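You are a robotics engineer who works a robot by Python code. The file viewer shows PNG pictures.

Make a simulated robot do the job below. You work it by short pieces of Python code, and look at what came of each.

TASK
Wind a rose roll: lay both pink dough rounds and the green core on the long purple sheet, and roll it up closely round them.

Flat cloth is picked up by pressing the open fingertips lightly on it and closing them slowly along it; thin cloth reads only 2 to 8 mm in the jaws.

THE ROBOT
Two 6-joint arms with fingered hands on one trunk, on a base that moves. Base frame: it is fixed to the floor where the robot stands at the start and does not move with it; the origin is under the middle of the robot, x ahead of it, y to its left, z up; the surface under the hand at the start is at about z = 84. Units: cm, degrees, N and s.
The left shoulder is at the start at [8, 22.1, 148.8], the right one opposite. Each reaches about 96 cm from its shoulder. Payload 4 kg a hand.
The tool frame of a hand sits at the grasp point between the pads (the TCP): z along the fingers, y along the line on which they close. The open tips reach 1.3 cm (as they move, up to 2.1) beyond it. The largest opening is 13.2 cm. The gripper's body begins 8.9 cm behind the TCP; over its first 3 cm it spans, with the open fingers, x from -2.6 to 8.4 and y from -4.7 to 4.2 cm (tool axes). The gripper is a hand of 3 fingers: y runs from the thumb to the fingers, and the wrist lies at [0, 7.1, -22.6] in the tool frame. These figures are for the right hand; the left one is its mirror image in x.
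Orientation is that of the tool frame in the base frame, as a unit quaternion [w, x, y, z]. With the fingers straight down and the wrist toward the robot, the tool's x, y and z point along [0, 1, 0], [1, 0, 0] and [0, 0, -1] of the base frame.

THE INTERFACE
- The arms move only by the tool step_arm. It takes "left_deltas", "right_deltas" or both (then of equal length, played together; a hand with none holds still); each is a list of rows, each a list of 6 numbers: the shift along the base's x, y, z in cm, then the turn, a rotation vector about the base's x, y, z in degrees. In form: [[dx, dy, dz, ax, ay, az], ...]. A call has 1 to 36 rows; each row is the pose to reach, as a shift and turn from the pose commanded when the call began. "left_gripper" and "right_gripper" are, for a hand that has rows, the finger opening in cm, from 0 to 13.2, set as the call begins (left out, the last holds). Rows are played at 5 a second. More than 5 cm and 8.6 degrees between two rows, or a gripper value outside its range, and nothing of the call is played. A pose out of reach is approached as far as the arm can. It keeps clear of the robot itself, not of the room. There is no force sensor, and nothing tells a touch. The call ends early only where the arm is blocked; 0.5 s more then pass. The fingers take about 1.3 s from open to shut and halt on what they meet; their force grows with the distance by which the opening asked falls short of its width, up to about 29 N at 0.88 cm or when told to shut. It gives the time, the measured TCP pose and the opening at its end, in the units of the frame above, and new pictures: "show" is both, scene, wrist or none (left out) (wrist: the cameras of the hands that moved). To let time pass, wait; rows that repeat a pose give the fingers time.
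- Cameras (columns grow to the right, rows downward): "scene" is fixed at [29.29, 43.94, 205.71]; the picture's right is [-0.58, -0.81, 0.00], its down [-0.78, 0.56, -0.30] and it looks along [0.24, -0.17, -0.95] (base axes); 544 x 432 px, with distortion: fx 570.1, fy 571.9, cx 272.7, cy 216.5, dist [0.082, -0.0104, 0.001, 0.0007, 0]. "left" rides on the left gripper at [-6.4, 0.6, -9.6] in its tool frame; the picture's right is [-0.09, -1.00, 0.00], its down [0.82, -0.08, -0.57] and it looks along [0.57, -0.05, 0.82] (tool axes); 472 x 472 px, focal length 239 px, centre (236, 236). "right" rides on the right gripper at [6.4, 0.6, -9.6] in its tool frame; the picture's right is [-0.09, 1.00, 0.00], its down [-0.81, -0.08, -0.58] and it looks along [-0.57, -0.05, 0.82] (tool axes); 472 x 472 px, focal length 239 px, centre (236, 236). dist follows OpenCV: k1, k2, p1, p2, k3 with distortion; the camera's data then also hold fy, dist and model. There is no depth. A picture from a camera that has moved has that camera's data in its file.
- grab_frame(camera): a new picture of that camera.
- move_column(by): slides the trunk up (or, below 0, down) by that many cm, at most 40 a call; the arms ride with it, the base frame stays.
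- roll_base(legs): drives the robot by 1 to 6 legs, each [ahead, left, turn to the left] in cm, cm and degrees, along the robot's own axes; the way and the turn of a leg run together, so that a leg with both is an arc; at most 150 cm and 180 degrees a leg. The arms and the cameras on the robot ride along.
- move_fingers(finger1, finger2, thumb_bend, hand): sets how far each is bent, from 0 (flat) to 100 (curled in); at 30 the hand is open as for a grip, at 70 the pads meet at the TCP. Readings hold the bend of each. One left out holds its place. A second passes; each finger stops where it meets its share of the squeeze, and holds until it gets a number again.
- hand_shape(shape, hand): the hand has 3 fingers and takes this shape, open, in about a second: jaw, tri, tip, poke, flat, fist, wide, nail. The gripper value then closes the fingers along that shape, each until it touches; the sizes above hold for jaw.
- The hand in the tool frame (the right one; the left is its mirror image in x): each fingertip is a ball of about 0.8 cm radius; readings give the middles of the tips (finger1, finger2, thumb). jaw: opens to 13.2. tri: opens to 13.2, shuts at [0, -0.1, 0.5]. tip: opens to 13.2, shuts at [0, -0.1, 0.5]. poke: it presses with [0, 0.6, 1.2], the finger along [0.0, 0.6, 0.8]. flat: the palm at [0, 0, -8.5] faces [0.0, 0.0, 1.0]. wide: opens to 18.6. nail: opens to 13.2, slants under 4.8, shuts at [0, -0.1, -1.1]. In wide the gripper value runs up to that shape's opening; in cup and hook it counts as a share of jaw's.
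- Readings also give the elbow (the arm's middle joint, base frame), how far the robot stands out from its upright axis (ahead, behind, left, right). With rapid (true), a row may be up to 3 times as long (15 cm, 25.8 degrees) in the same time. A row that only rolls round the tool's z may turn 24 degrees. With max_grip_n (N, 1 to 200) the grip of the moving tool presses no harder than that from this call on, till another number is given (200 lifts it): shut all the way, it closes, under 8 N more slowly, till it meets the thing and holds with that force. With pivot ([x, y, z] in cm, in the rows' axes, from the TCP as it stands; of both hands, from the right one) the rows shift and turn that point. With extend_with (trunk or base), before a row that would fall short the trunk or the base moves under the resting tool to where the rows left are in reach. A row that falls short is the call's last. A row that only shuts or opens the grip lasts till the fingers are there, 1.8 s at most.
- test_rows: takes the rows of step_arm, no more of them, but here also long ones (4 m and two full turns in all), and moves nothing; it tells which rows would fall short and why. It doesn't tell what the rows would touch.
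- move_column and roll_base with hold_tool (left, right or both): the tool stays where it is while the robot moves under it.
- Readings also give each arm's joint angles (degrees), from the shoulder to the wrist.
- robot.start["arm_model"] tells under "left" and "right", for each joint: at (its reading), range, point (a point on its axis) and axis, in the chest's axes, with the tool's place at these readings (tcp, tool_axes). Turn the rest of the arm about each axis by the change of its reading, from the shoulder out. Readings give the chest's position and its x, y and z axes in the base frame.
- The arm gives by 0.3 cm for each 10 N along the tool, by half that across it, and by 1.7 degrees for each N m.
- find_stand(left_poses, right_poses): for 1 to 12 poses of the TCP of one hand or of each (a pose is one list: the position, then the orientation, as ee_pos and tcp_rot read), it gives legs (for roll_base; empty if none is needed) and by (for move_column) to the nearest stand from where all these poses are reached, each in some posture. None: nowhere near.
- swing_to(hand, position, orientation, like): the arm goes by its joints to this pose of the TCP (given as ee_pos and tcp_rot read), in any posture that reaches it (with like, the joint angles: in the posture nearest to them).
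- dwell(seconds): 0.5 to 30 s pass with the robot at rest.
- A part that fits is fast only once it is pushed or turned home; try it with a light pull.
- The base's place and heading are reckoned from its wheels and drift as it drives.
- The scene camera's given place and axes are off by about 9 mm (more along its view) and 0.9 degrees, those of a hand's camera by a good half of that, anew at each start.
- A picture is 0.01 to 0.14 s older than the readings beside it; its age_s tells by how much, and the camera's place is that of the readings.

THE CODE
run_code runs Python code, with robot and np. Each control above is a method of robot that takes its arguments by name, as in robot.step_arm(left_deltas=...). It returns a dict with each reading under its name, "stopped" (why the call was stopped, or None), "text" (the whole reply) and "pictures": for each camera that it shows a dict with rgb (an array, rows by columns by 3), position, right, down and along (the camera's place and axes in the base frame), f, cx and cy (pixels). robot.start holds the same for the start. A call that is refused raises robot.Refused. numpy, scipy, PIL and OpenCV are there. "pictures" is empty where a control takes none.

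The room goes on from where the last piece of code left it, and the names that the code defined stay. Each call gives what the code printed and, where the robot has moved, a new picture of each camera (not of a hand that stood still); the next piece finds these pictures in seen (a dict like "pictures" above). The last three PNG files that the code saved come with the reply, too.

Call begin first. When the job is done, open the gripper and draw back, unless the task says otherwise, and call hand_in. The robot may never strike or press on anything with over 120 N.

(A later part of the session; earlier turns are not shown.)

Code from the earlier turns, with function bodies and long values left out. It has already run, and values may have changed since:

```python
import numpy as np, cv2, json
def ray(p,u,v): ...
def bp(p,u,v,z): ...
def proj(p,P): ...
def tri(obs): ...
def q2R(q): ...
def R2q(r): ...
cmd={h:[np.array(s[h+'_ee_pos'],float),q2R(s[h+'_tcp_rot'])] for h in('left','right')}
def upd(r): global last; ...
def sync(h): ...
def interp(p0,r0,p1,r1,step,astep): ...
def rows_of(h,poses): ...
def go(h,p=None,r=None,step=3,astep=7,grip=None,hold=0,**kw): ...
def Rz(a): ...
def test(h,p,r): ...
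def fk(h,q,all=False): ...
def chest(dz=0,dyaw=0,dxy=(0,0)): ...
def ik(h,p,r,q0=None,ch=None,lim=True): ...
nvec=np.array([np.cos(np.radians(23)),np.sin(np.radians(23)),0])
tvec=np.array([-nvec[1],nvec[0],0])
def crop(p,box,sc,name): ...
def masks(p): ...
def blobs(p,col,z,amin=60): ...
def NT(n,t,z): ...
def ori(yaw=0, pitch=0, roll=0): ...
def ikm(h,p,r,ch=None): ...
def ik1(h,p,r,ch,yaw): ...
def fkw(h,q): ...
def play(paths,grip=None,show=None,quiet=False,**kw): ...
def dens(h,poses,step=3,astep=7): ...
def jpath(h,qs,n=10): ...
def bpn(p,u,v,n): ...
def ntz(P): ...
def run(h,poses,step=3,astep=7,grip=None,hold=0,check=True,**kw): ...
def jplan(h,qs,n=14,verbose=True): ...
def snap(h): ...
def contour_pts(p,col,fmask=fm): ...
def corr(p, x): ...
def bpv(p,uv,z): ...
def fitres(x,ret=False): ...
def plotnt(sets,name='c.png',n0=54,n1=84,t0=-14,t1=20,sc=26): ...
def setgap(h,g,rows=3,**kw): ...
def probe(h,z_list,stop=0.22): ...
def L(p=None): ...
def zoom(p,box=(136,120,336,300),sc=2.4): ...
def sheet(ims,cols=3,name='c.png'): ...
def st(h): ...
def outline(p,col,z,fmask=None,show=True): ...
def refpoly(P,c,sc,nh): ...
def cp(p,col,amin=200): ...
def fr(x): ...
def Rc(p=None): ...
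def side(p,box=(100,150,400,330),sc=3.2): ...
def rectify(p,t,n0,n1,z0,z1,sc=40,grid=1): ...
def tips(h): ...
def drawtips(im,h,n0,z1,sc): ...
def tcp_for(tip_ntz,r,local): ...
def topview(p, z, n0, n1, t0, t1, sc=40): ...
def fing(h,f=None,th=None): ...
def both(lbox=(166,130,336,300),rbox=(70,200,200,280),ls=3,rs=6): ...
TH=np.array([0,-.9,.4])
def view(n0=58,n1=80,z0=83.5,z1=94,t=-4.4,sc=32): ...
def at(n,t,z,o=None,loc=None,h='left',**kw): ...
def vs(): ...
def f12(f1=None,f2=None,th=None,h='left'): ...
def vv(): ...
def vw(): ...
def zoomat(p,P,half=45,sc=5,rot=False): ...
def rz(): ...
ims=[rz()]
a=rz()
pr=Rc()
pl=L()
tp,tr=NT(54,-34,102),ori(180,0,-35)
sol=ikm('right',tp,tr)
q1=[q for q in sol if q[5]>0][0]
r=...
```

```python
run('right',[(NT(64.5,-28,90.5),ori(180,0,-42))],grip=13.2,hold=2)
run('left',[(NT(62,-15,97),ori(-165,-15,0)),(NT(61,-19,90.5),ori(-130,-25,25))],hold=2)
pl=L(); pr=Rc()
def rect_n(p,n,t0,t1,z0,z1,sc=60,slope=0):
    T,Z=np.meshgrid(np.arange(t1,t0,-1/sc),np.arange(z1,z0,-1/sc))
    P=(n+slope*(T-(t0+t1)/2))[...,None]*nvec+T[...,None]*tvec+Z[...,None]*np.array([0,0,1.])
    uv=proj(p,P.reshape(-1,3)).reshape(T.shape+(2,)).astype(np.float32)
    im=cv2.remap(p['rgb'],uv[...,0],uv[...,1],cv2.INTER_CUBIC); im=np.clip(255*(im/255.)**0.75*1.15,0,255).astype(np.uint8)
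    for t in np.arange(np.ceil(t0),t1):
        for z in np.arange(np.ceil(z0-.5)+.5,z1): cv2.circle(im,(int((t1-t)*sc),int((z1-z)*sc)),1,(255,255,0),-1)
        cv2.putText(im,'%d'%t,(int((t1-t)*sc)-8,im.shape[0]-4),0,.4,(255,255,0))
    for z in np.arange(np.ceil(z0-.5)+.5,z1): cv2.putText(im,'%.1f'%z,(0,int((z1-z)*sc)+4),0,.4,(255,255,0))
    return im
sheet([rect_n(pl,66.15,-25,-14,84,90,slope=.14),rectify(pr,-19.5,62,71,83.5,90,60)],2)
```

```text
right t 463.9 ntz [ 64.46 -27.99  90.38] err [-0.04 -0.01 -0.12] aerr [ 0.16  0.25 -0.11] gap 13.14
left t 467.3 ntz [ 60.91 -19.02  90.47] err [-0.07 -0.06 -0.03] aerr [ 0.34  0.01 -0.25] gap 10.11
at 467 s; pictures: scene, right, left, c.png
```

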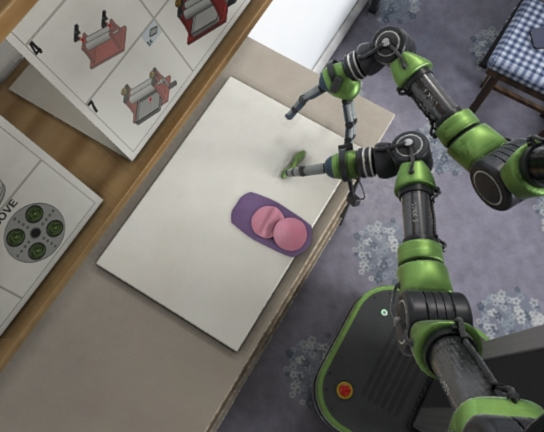

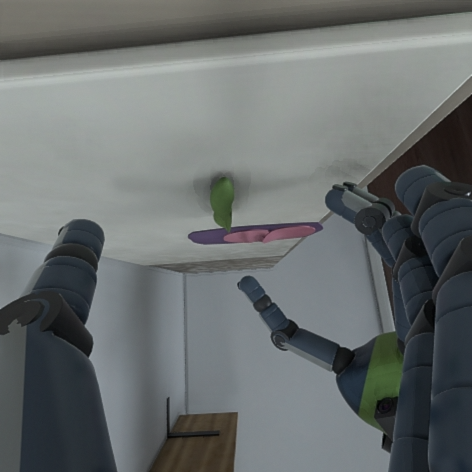

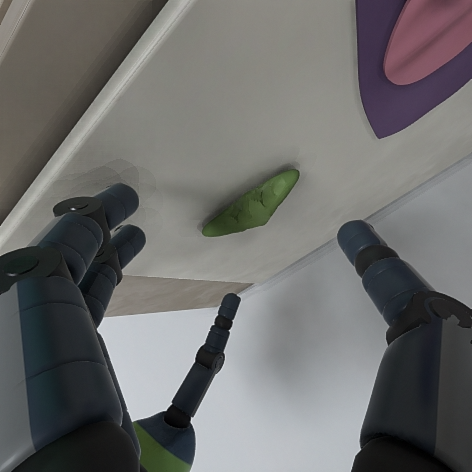

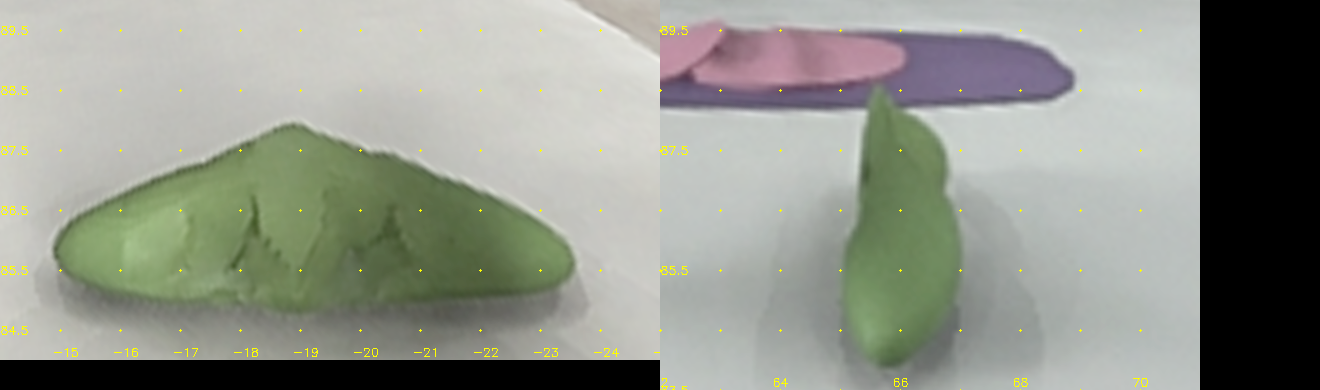

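```python
run('left',[(NT(63,-19,93),ori(-165,-35,5))],hold=0)
fing('left',69,40)
o_=ori(-186,-38); FL=np.array([0,.85,.48])
at(66.7,-20.2,90.2,o_,quiet=True); print(tips('left').ravel())
def cv_(): return rectify(Rc(),-19.5,61,71,83.5,91,45)
ims=[cv_()]
for z in(88.9,88.4,88.05):
    at(66.7,-20.2,z,step=0.2,hold=1,quiet=True); ims.append(cv_())
at(66.7,-20.2,90,step=0.5,hold=1,quiet=True); ims.append(cv_())
ims.append(zoom(L(),(166,130,316,280),2.2))
sheet(ims,3)
```

```text
left t 468.8 ntz [ 63.04 -18.82  92.95] err [-0.04  0.18 -0.05] aerr [ 0.37  0.28 -0.21] gap 10.11
left [56.0, 57.0, 39.0] [[-1.16, 2.85, 0.72], [1.2, 2.91, 0.73], [-0.08, -5.93, 0.31]] 7.42
[ 66.83 -18.94  89.93  66.69 -21.36  89.84  72.05 -20.63  94.32]
at 476 s; pictures: scene, left, c.png
```

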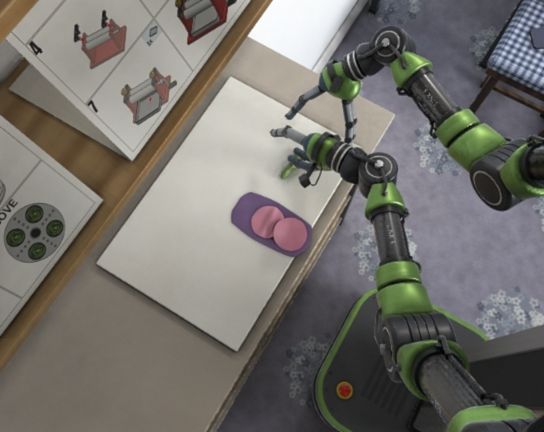

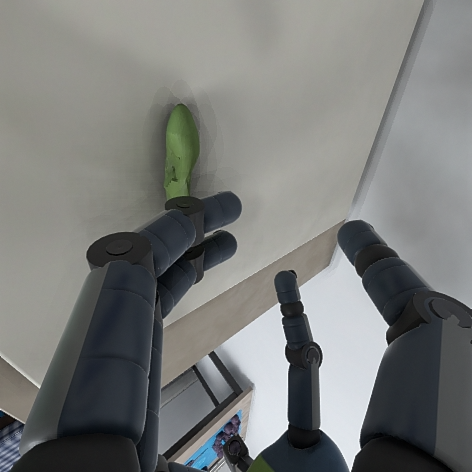

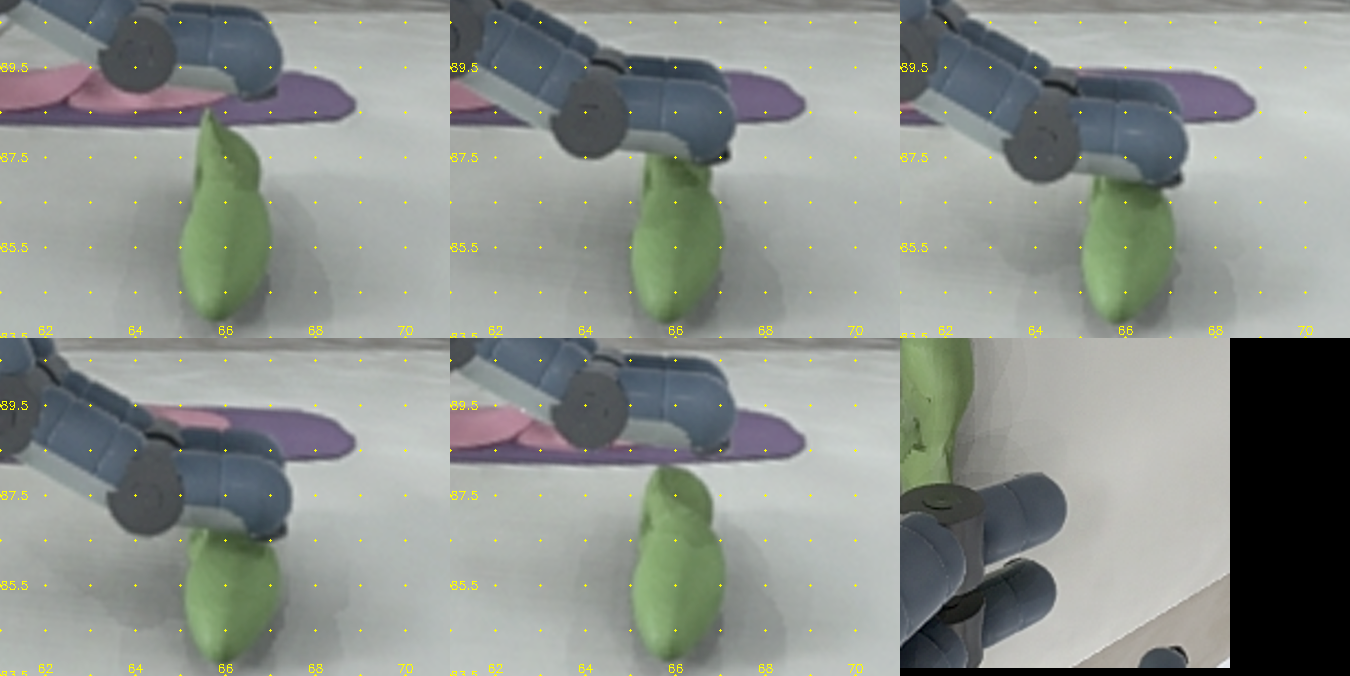

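```python
ims=[]
for t in(-20.2,-19.4,-18.6):
    n=66.75+0.14*(t+20.2)
    at(n,t,89.2,step=.6,quiet=True); at(n,t,87.75,step=0.2,hold=2,quiet=True); at(n,t,89.4,step=.5,quiet=True)
at(n,t,91,quiet=True,hold=1); a=cv_()
run('left',[(NT(62,-19,92.5),ori(-160,-35,10)),(NT(61,-19,90.5),ori(-130,-25,25))],hold=2,grip=10)
pl=L(); b=rect_n(pl,66.15,-25,-14,84,90,slope=.14,sc=55)
run('left',[(NT(63,-19,93),ori(-160,-20,10)),(NT(66.2,-20,93),ori(-180))],hold=2)
sheet([a,b,topview(L(),86.3,61,72,-25,-14,40)],3)
```

```text
left t 491.5 ntz [ 60.86 -18.97  90.53] err [-0.14 -0.03  0.03] aerr [ 0.36  0.12 -0.23] gap 10.12
left t 494.2 ntz [ 66.04 -19.81  92.97] err [-0.22  0.11 -0.03] aerr [ 0.06  0.1  -0.41] gap 10.12
at 494 s; pictures: scene, left, c.png
```

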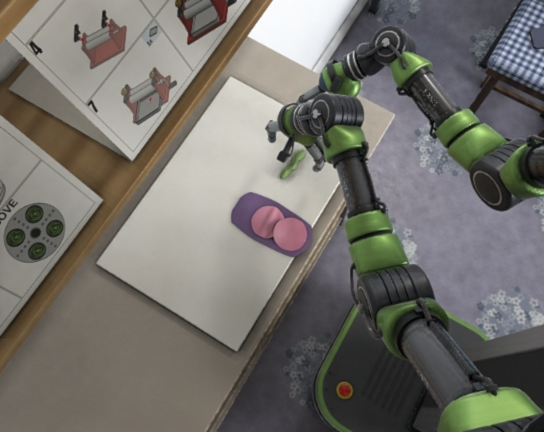

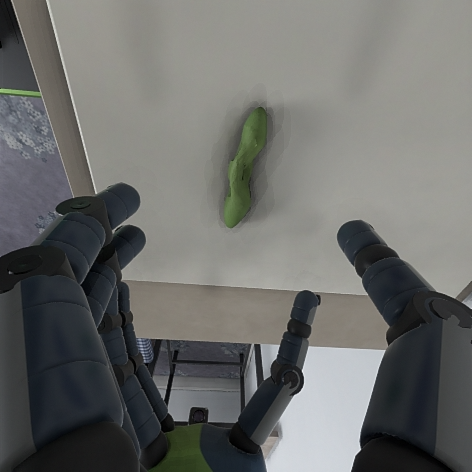

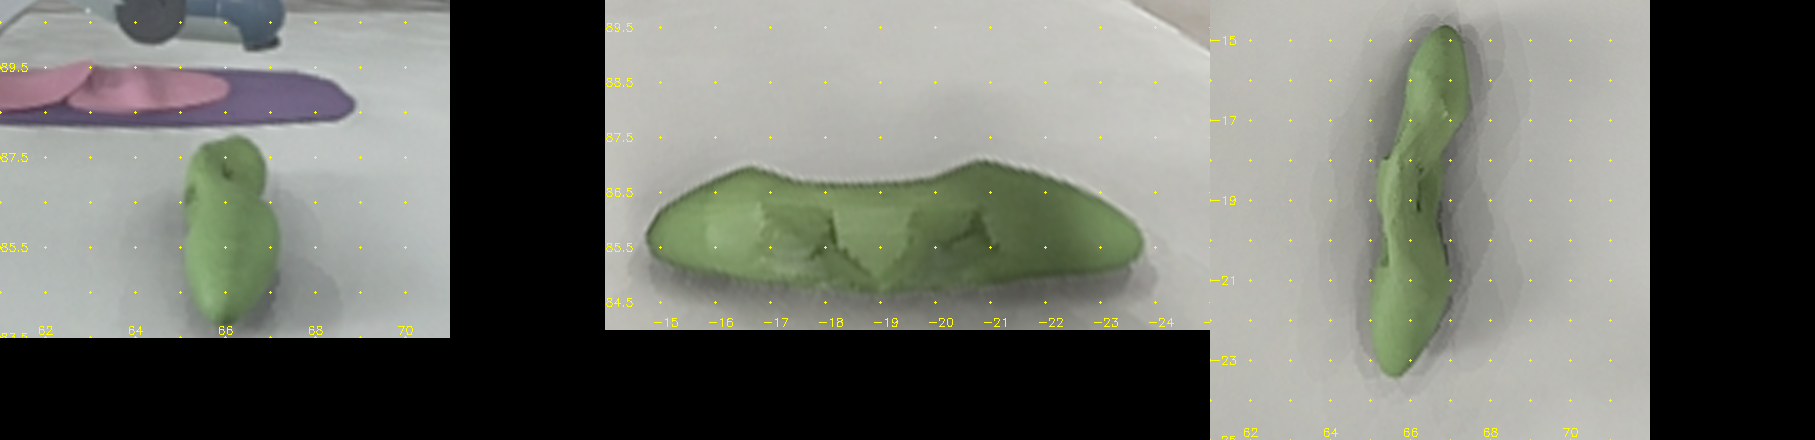

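```python
run('right',[(NT(64.5,-30,91),ori(180,0,-42))],hold=0)
o_=ori(-188.5)
run('left',[(NT(66.15,-19.0,90),o_)],hold=3,grip=3.2)
go('left',NT(66.1,-19.0,86.98),step=0.5,hold=2)
def lz(): return zoom(L(),(176,110,316,310),2.4)
ims=[lz()]
for b in(63,65,66.5):
    fing('left',b,b); ims.append(lz())
sheet(ims,4)
```

```text
right t 495.1 ntz [ 64.43 -30.16  90.96] err [-0.   -0.18 -0.04] aerr [ 0.1   0.16 -0.13] gap 13.14
left t 496.6 ntz [ 66.16 -19.    89.95] err [ 0.01  0.   -0.05] aerr [ 0.   -0.   -0.12] gap 3.27
left t 498.6 ntz [ 66.15 -18.93  87.04] err [0.02 0.08 0.06] aerr [ 0.   -0.   -0.12] gap 3.22
left [63.0, 63.0, 63.0] [[-1.12, 1.89, 0.51], [1.26, 1.96, 0.52], [0.01, -2.09, 0.41]] 2.62
left [65.0, 65.0, 64.0] [[-1.19, 1.59, 0.46], [1.16, 1.6, 0.45], [-0.04, -1.8, 0.43]] 2.1
left [66.0, 66.0, 65.0] [[-1.2, 1.52, 0.52], [1.12, 1.39, 0.45], [-0.01, -1.6, 0.46]] 1.78
at 501 s; pictures: scene, right, left, c.png
```

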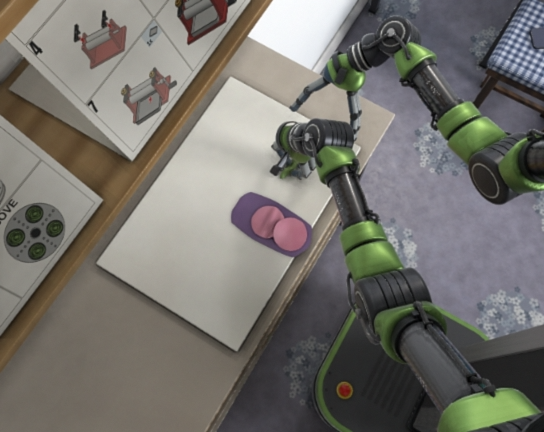

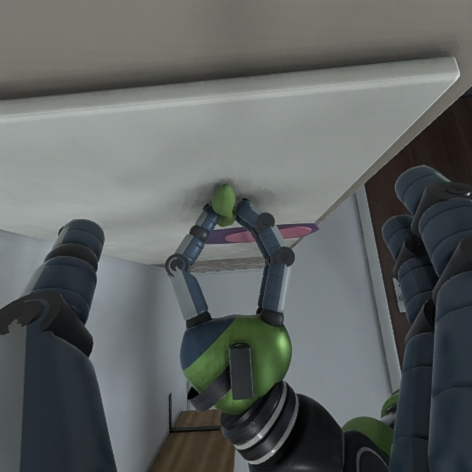

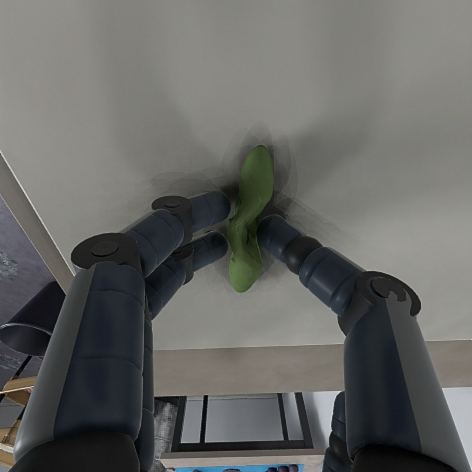

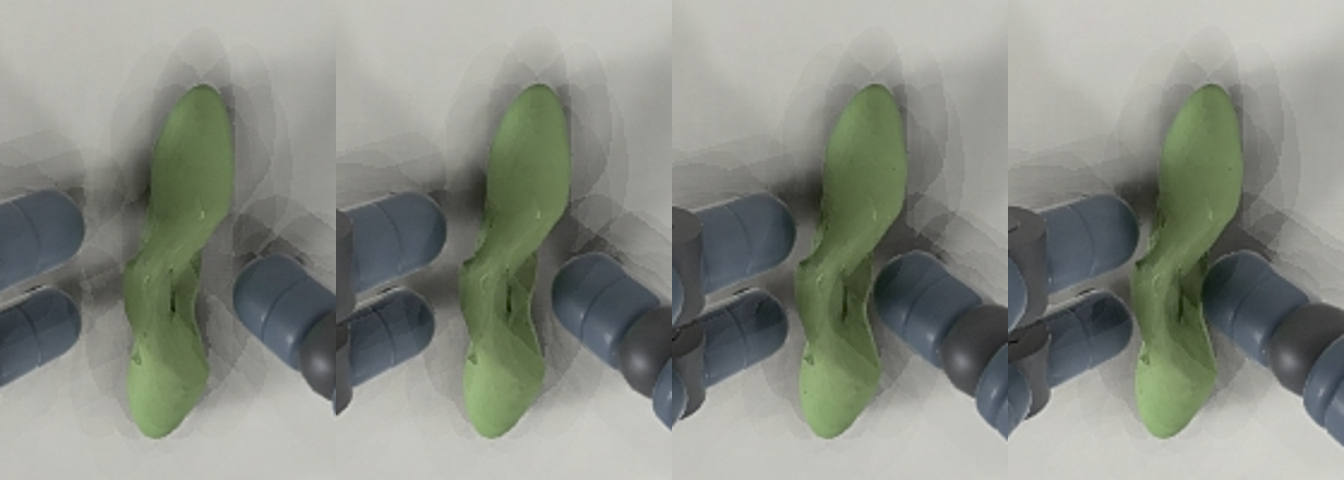

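```python
ims=[]
fing('left',68.5,66.5); ims.append(lz())
fing('left',69.5,67.5); ims.append(lz())
go('left',NT(66.1,-19.0,88),step=0.25,hold=2); st('left'); ims.append(lz())
sheet(ims+[cv_()],4)
```

```text
left [68.0, 68.0, 65.0] [[-1.23, 1.09, 0.51], [1.17, 1.12, 0.49], [-0.01, -1.6, 0.46]] 1.46
left [69.0, 69.0, 66.0] [[-1.2, 0.97, 0.51], [1.24, 1.0, 0.5], [0.0, -1.42, 0.37]] 1.12
left t 504.8 ntz [ 66.15 -18.88  87.92] err [ 0.    0.13 -0.08] aerr [ 0.   -0.   -0.12] gap 1.12
left ntz [ 66.15 -18.88  87.92] cmd [ 66.1 -19.   88. ] gap 1.12 [[-1.2, 0.97, 0.51], [1.24, 1.0, 0.5], [0.0, -1.42, 0.37]]
at 505 s; pictures: scene, left, c.png
```

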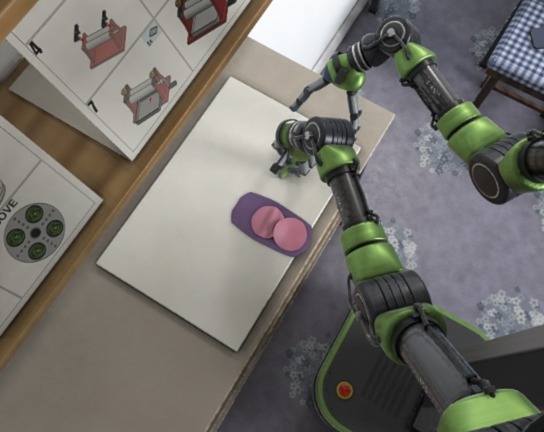

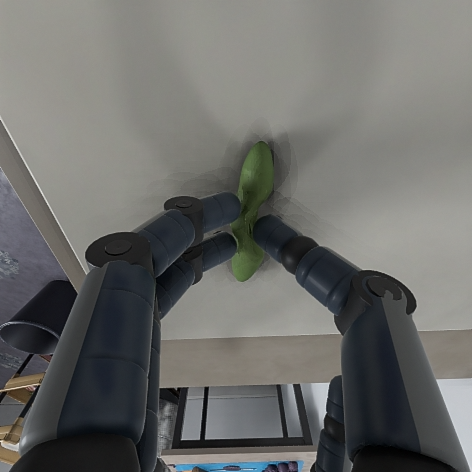

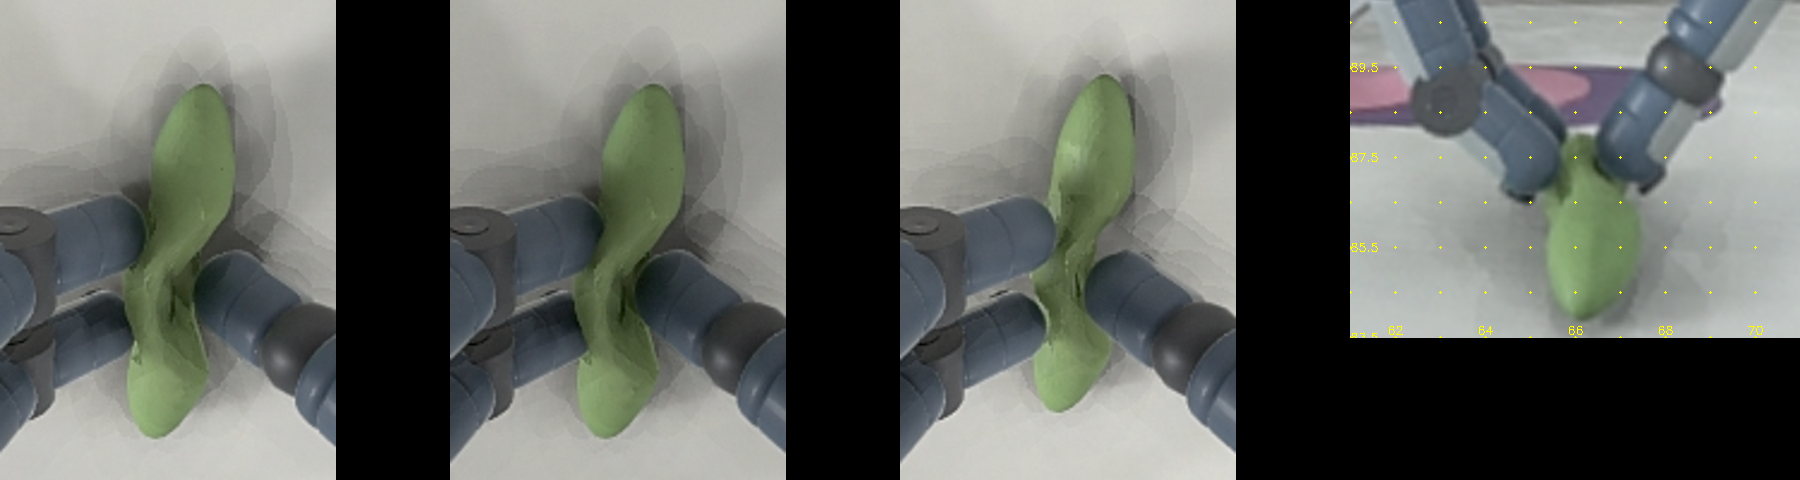

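```python
ims=[]
fing('left',65,64)
go('left',NT(66.1,-19.0,86.92),step=0.3,hold=2)
fing('left',69,67.5); ims.append(lz())
fing('left',70.3,69.3); ims.append(lz())
go('left',NT(66.1,-19.0,88),step=0.25,hold=2); st('left'); ims.append(lz())
sheet(ims+[cv_()],4)
```

```text
left [65.0, 65.0, 64.0] [[-1.22, 1.62, 0.48], [1.17, 1.57, 0.44], [0.05, -1.9, 0.39]] 2.18
left t 506.9 ntz [ 66.11 -19.05  86.82] err [ 0.03 -0.04 -0.1 ] aerr [ 0.   -0.   -0.12] gap 2.19
left [69.0, 69.0, 65.0] [[-1.11, 1.01, 0.46], [1.25, 0.96, 0.53], [0.01, -1.7, 0.42]] 1.47
left [70.0, 70.0, 68.0] [[-1.16, 0.78, 0.54], [1.24, 0.84, 0.65], [0.0, -1.33, 0.56]] 1.0
left t 510.8 ntz [ 66.17 -19.07  87.71] err [ 0.09 -0.04 -0.29] aerr [ 0.   -0.   -0.12] gap 0.92
left ntz [ 66.17 -19.07  87.71] cmd [ 66.1 -19.   88. ] gap 0.92 [[-1.16, 0.78, 0.54], [1.24, 0.84, 0.65], [-0.02, -1.34, 0.64]]
at 511 s; pictures: scene, c.png
```

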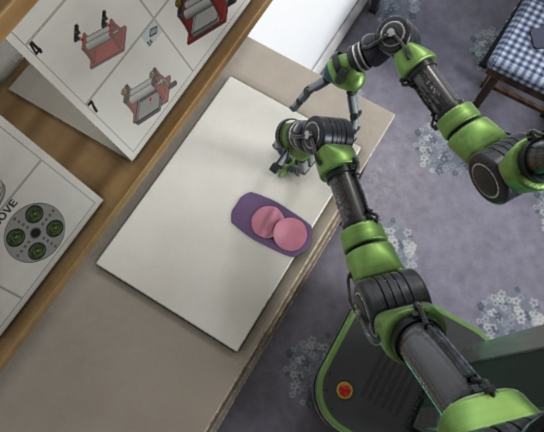

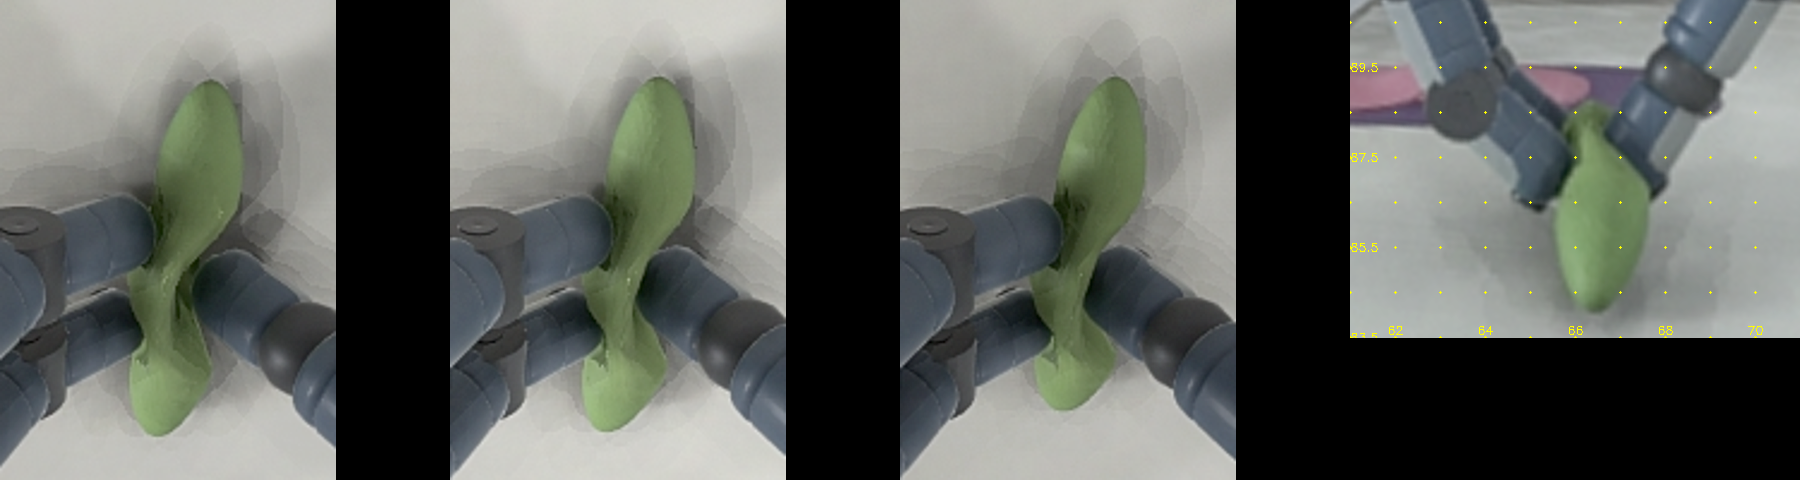

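```python
ims=[]
for z in(88.7,89.4):
    go('left',NT(66.1,-19.0,z),step=0.2,hold=2); ims+=[lz(),cv_()]
sheet(ims,4)
```

```text
left t 512.1 ntz [ 66.1  -18.91  88.53] err [-0.04  0.08 -0.17] aerr [ 0.   -0.   -0.12] gap 0.91
left t 513.4 ntz [ 66.07 -19.2   89.35] err [ 0.05 -0.2  -0.05] aerr [ 0.   -0.   -0.12] gap 0.91
at 513 s; pictures: scene, left, c.png
```

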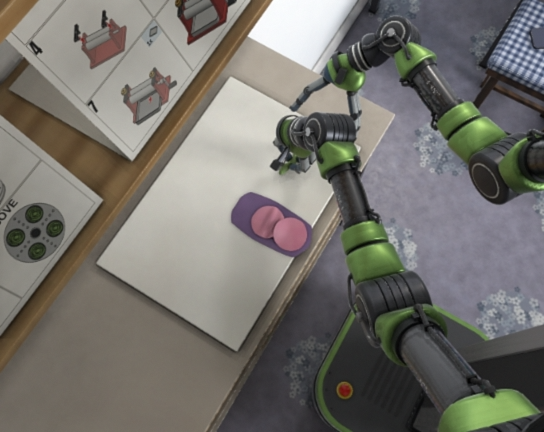

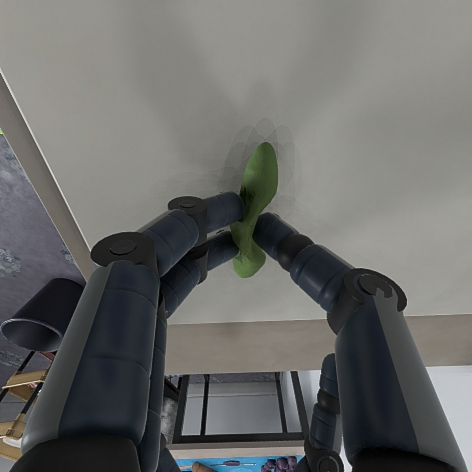

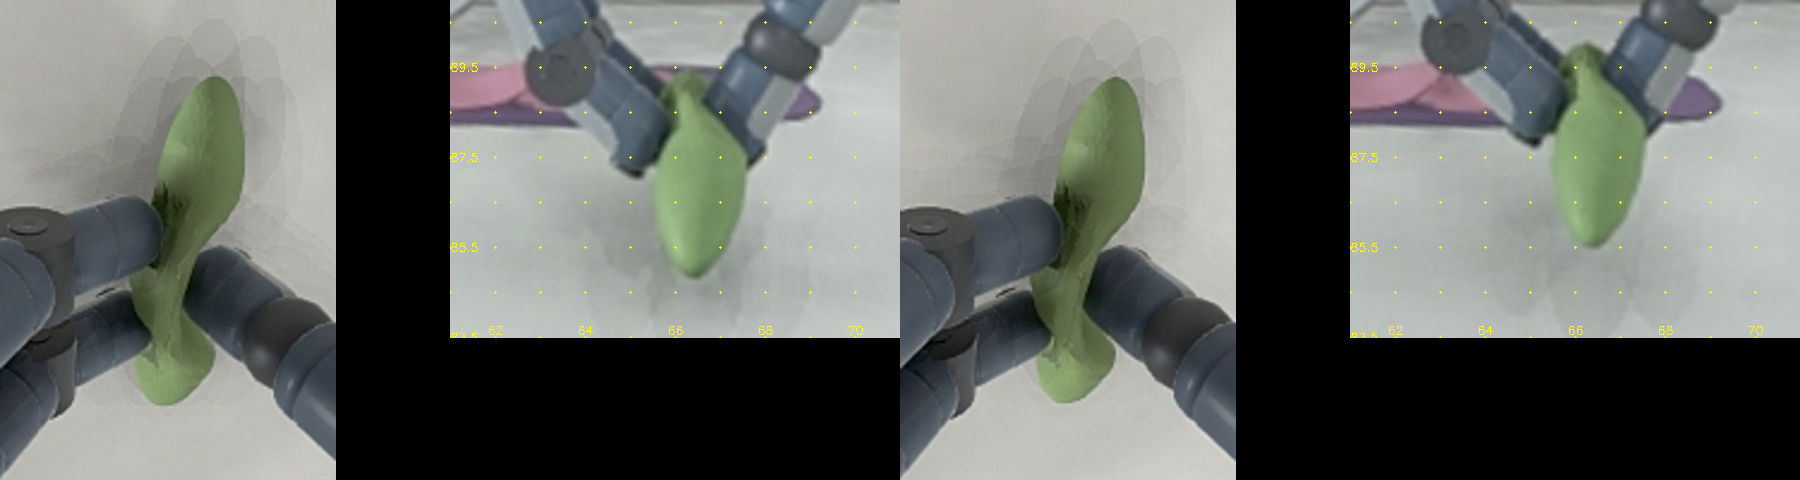

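```python
run('left',[(NT(63,-12,89.8),ori(-186)),(NT(59.0,-4.5,89.6),ori(-183.5))],step=0.6,astep=1,hold=2)
run('right',[(NT(62,-26,92),ori(180,0,-42)),(NT(58.5,-14,90.5),ori(180,0,-42))],hold=2)
pl=L(); pr=Rc()
def vv(n0=51,n1=67,t=-4.4,sc=42,z1=92): return rectify(Rc(),t,n0,n1,83,z1,sc)
sheet([topview(pl,88.8,52,66,-11,2,42),vv()],2)
```

```text
left t 519.5 ntz [58.92 -4.52 89.47] err [-0.07 -0.05 -0.13] aerr [-0.09  0.07 -0.54] gap 0.88
right t 521.4 ntz [ 58.61 -14.05  90.52] err [ 0.12 -0.    0.02] aerr [-0.11  0.12 -0.15] gap 13.14
at 521 s; pictures: scene, right, left, c.png
```

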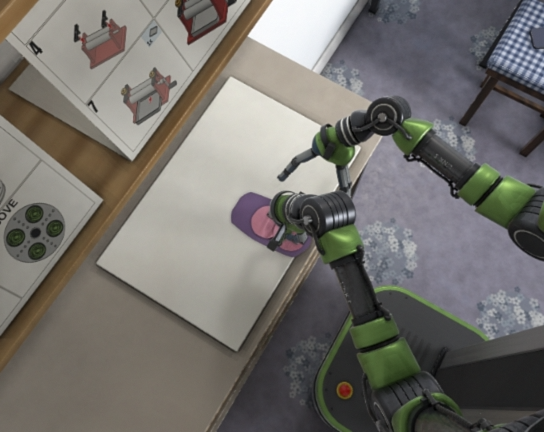

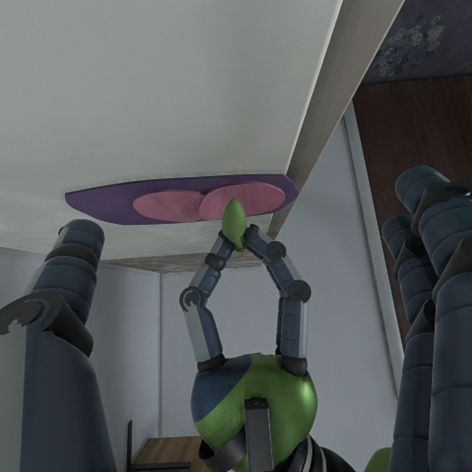

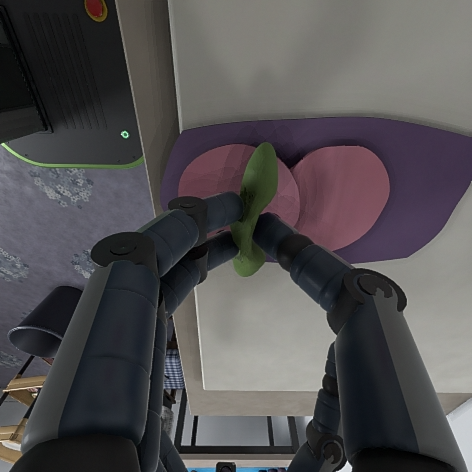

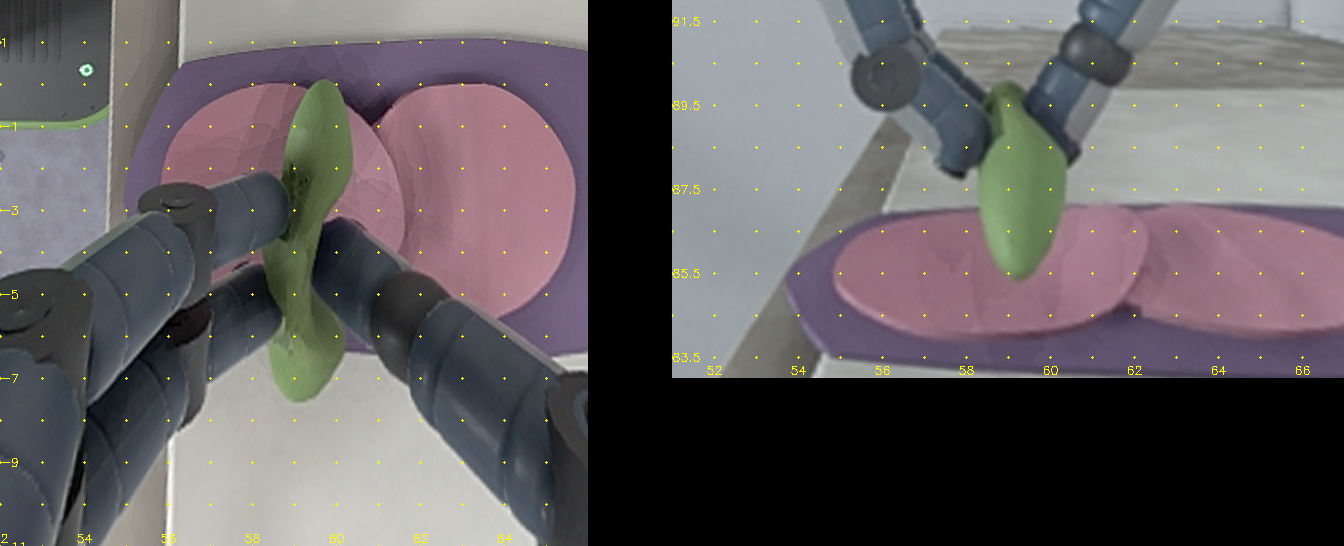

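```python
go('left',NT(58.9,-4.5,89.2),ori(-180.5),hold=1,quiet=True)
go('left',NT(58.9,-4.5,87.45),step=0.25,hold=2); ims=[vv()]
fing('left',66,65); ims.append(vv())
fing('left',62,61); ims.append(vv())
ims.append(topview(L(),86.6,52,66,-10,1,36)); sheet(ims,2)
```

```text
left t 523.9 ntz [58.93 -4.51 87.35] err [ 0.03  0.01 -0.1 ] aerr [ 0.1   0.35 -0.58] gap 0.87
left [66.0, 66.0, 65.0] [[-1.18, 1.36, 0.49], [1.19, 1.44, 0.63], [-0.02, -1.7, 0.46]] 1.8
left [62.0, 62.0, 61.0] [[-1.22, 2.07, 0.51], [1.2, 2.12, 0.46], [0.04, -2.35, 0.37]] 3.1
at 526 s; pictures: scene, left, c.png
```

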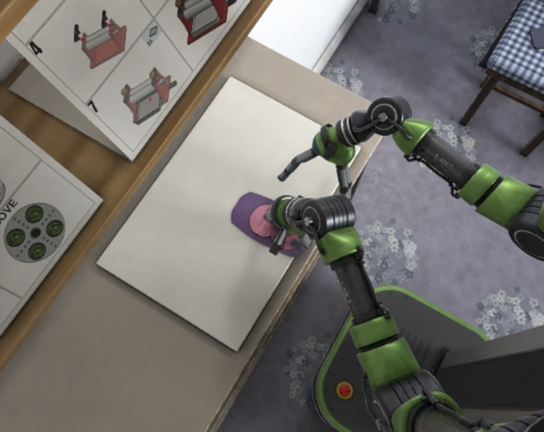

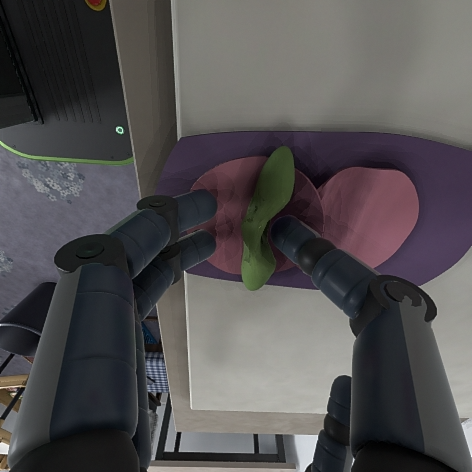

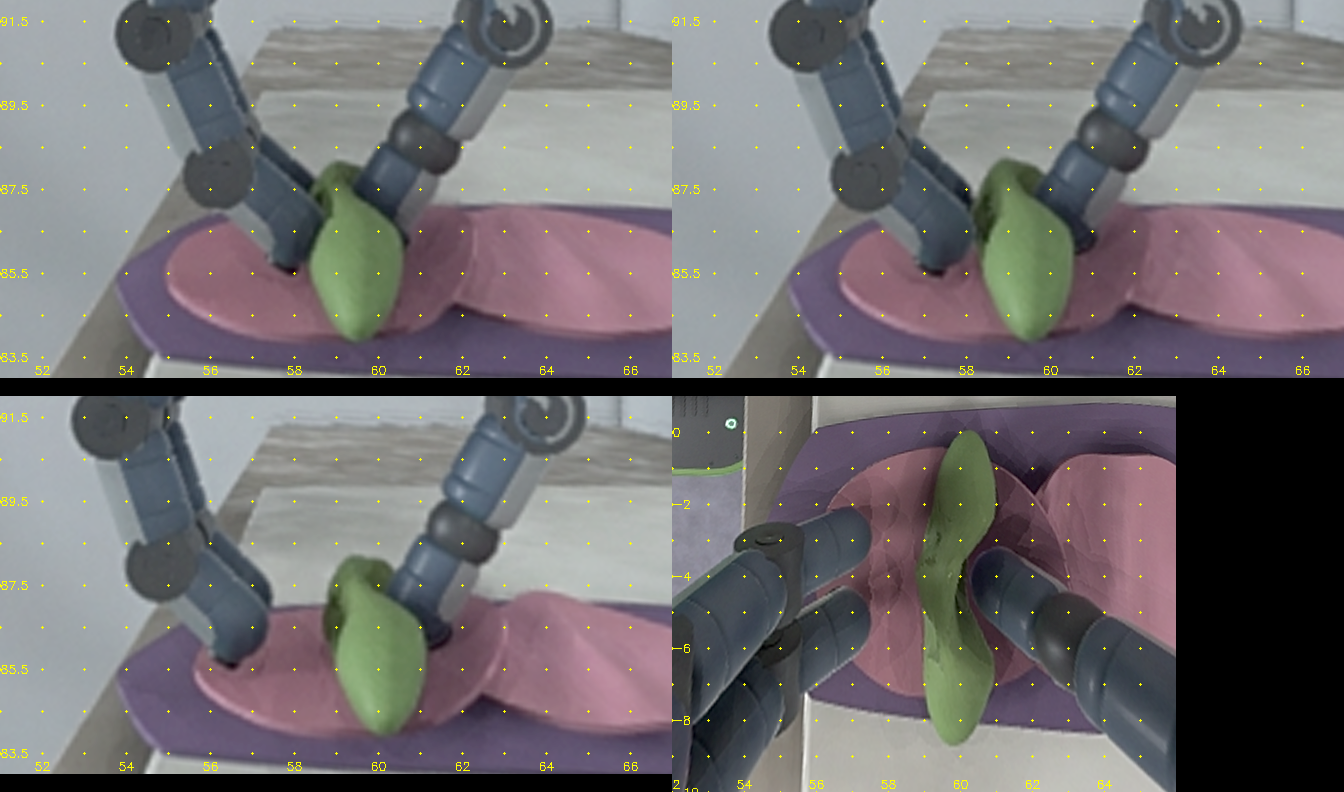

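```python
go('left',NT(59.1,-4.5,90),step=0.4,hold=1,quiet=True)
run('left',[(NT(61,-8,95),ori(-180))],hold=2,grip=10)
p=L(); outline(p,'pink',85.7); outline(p,'purple',85.5); outline(p,'green',86.6)
sheet([topview(p,85.7,51,75,-11,2,40),vv(51,75,sc=40,z1=90)],1)
```

```text
left t 528.8 ntz [60.98 -8.   94.97] err [-0.02 -0.01 -0.03] aerr [ 0.09  0.35 -0.57] gap 10.07
pink min [60.33 -8.46] max [68.46 -0.8 ] mid [64.4  -4.63]
pink min [55.74 -8.23] max [59.33 -0.78] mid [57.53 -4.51]
purple min [54.05 -9.47] max [72.63  0.46] mid [63.34 -4.5 ]
green min [ 40.69 -96.06] max [ 70.87 -44.21] mid [ 55.78 -70.14]
green min [58.74 -8.72] max [60.77 -0.25] mid [59.75 -4.49]
at 529 s; pictures: scene, left, c.png
```

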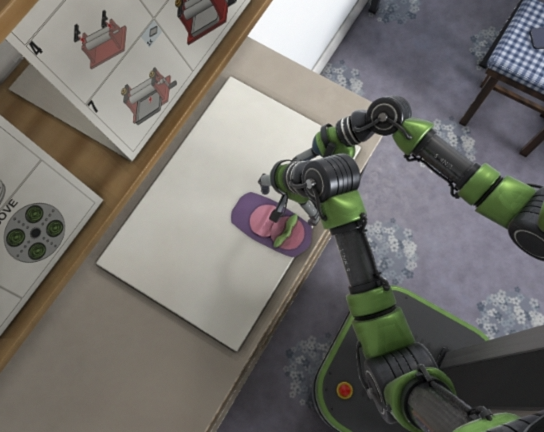

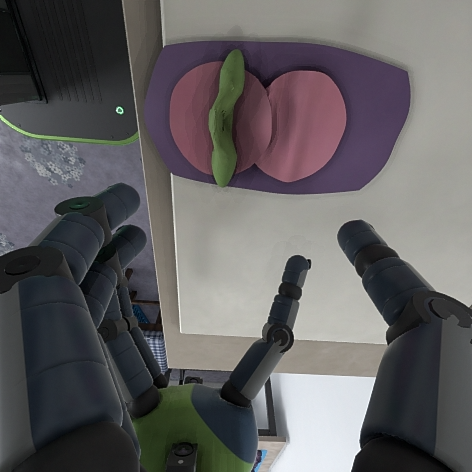

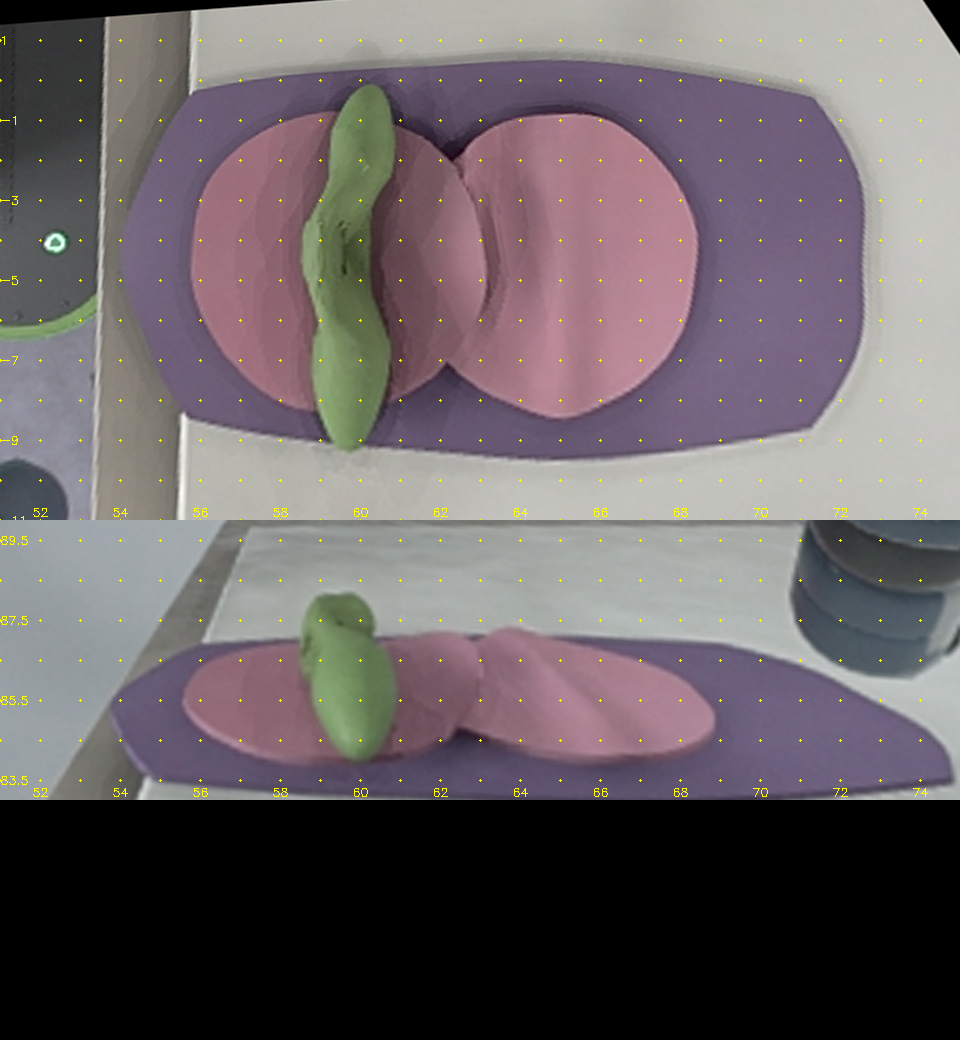

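```python
o_=ori(-180,-21)
at(56.9,-4.3,90.5,o_,TH,quiet=True); fing('left',55,70)
at(56.9,-4.3,87.4,o_,TH,step=.6,quiet=True)
zc=tcp_for((0,0,0),o_,TH)[2]
probe('left',zc+np.array([87.0,86.85,86.75,86.65]),stop=0.17); print(tips('left').ravel())
def two(n0=51,n1=65,z1=91): return [vv(n0,n1,sc=48,z1=z1),zoom(L(),(146,130,336,300),2.3)]
sheet(two(),2)
```

```text
left [55.0, 55.0, 65.0] [[-1.18, 3.35, 0.42], [1.21, 3.28, 0.54], [-0.02, -2.13, 0.55]] 4.09
z 87.05 meas 86.95 e -0.10 tipz [0.42 0.54 0.38] tipy [ 3.35  3.28 -0.89] aerr [ 0.05  0.24 -0.26]
z 86.90 meas 86.87 e -0.03 tipz [0.42 0.54 0.38] tipy [ 3.35  3.28 -0.89] aerr [ 0.05  0.24 -0.26]
z 86.80 meas 86.70 e -0.10 tipz [0.42 0.54 0.38] tipy [ 3.35  3.28 -0.89] aerr [ 0.05  0.24 -0.26]
z 86.70 meas 86.66 e -0.04 tipz [0.42 0.54 0.38] tipy [ 3.35  3.28 -0.89] aerr [ 0.08  0.08 -0.26]
[52.91 -3.06 85.07 53.01 -5.45 84.98 56.85 -4.2  86.62]
at 536 s; pictures: scene, left, c.png
```

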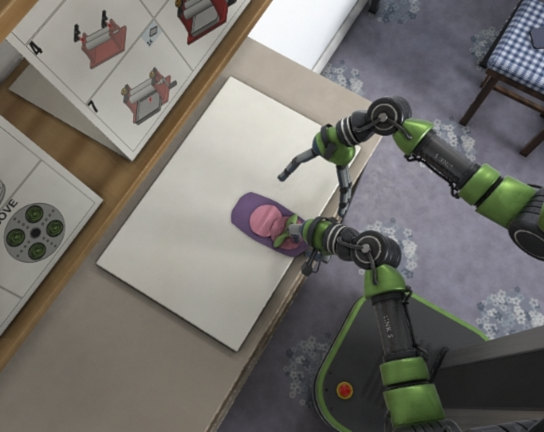

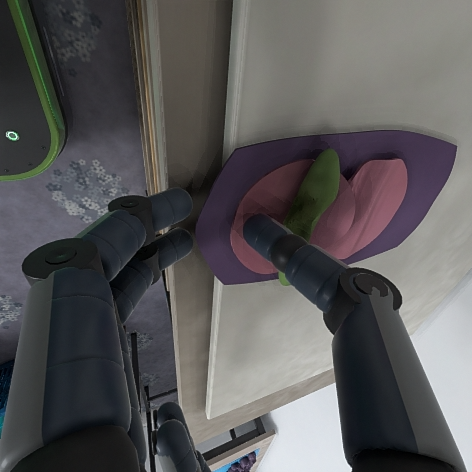

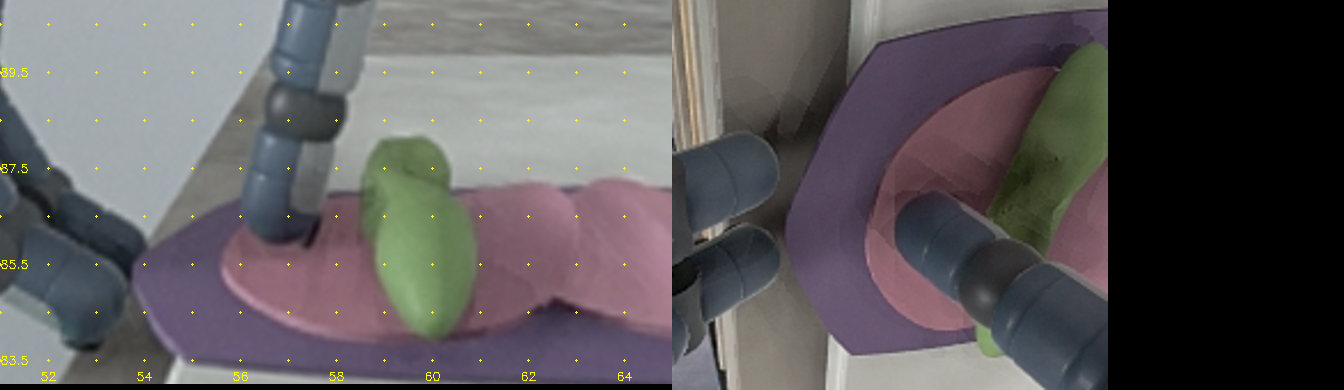

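```python
ims=[]; THP=(56.9,-4.3,86.58)
f12(58,58)
o_=ori(-180,-24); at(*THP,o_,TH,astep=1.5,hold=1,quiet=True); print(tips('left').ravel())
f12(61,61); ims+=two()
f12(63,63); ims+=two()
sheet(ims,2)
```

```text
[57.0, 57.0, 70.0] [53.2  -3.01 85.18 53.24 -5.39 85.09 56.86 -4.19 86.61]
[53.39 -2.98 84.96 53.43 -5.36 84.87 56.96 -4.17 86.6 ]
[61.0, 61.0, 70.0] [54.04 -2.94 85.21 54.14 -5.32 85.23 56.95 -4.17 86.6 ]
[63.0, 63.0, 70.0] [54.36 -3.06 85.35 54.41 -5.43 85.32 56.95 -4.17 86.6 ]
at 539 s; pictures: scene, left, c.png
```

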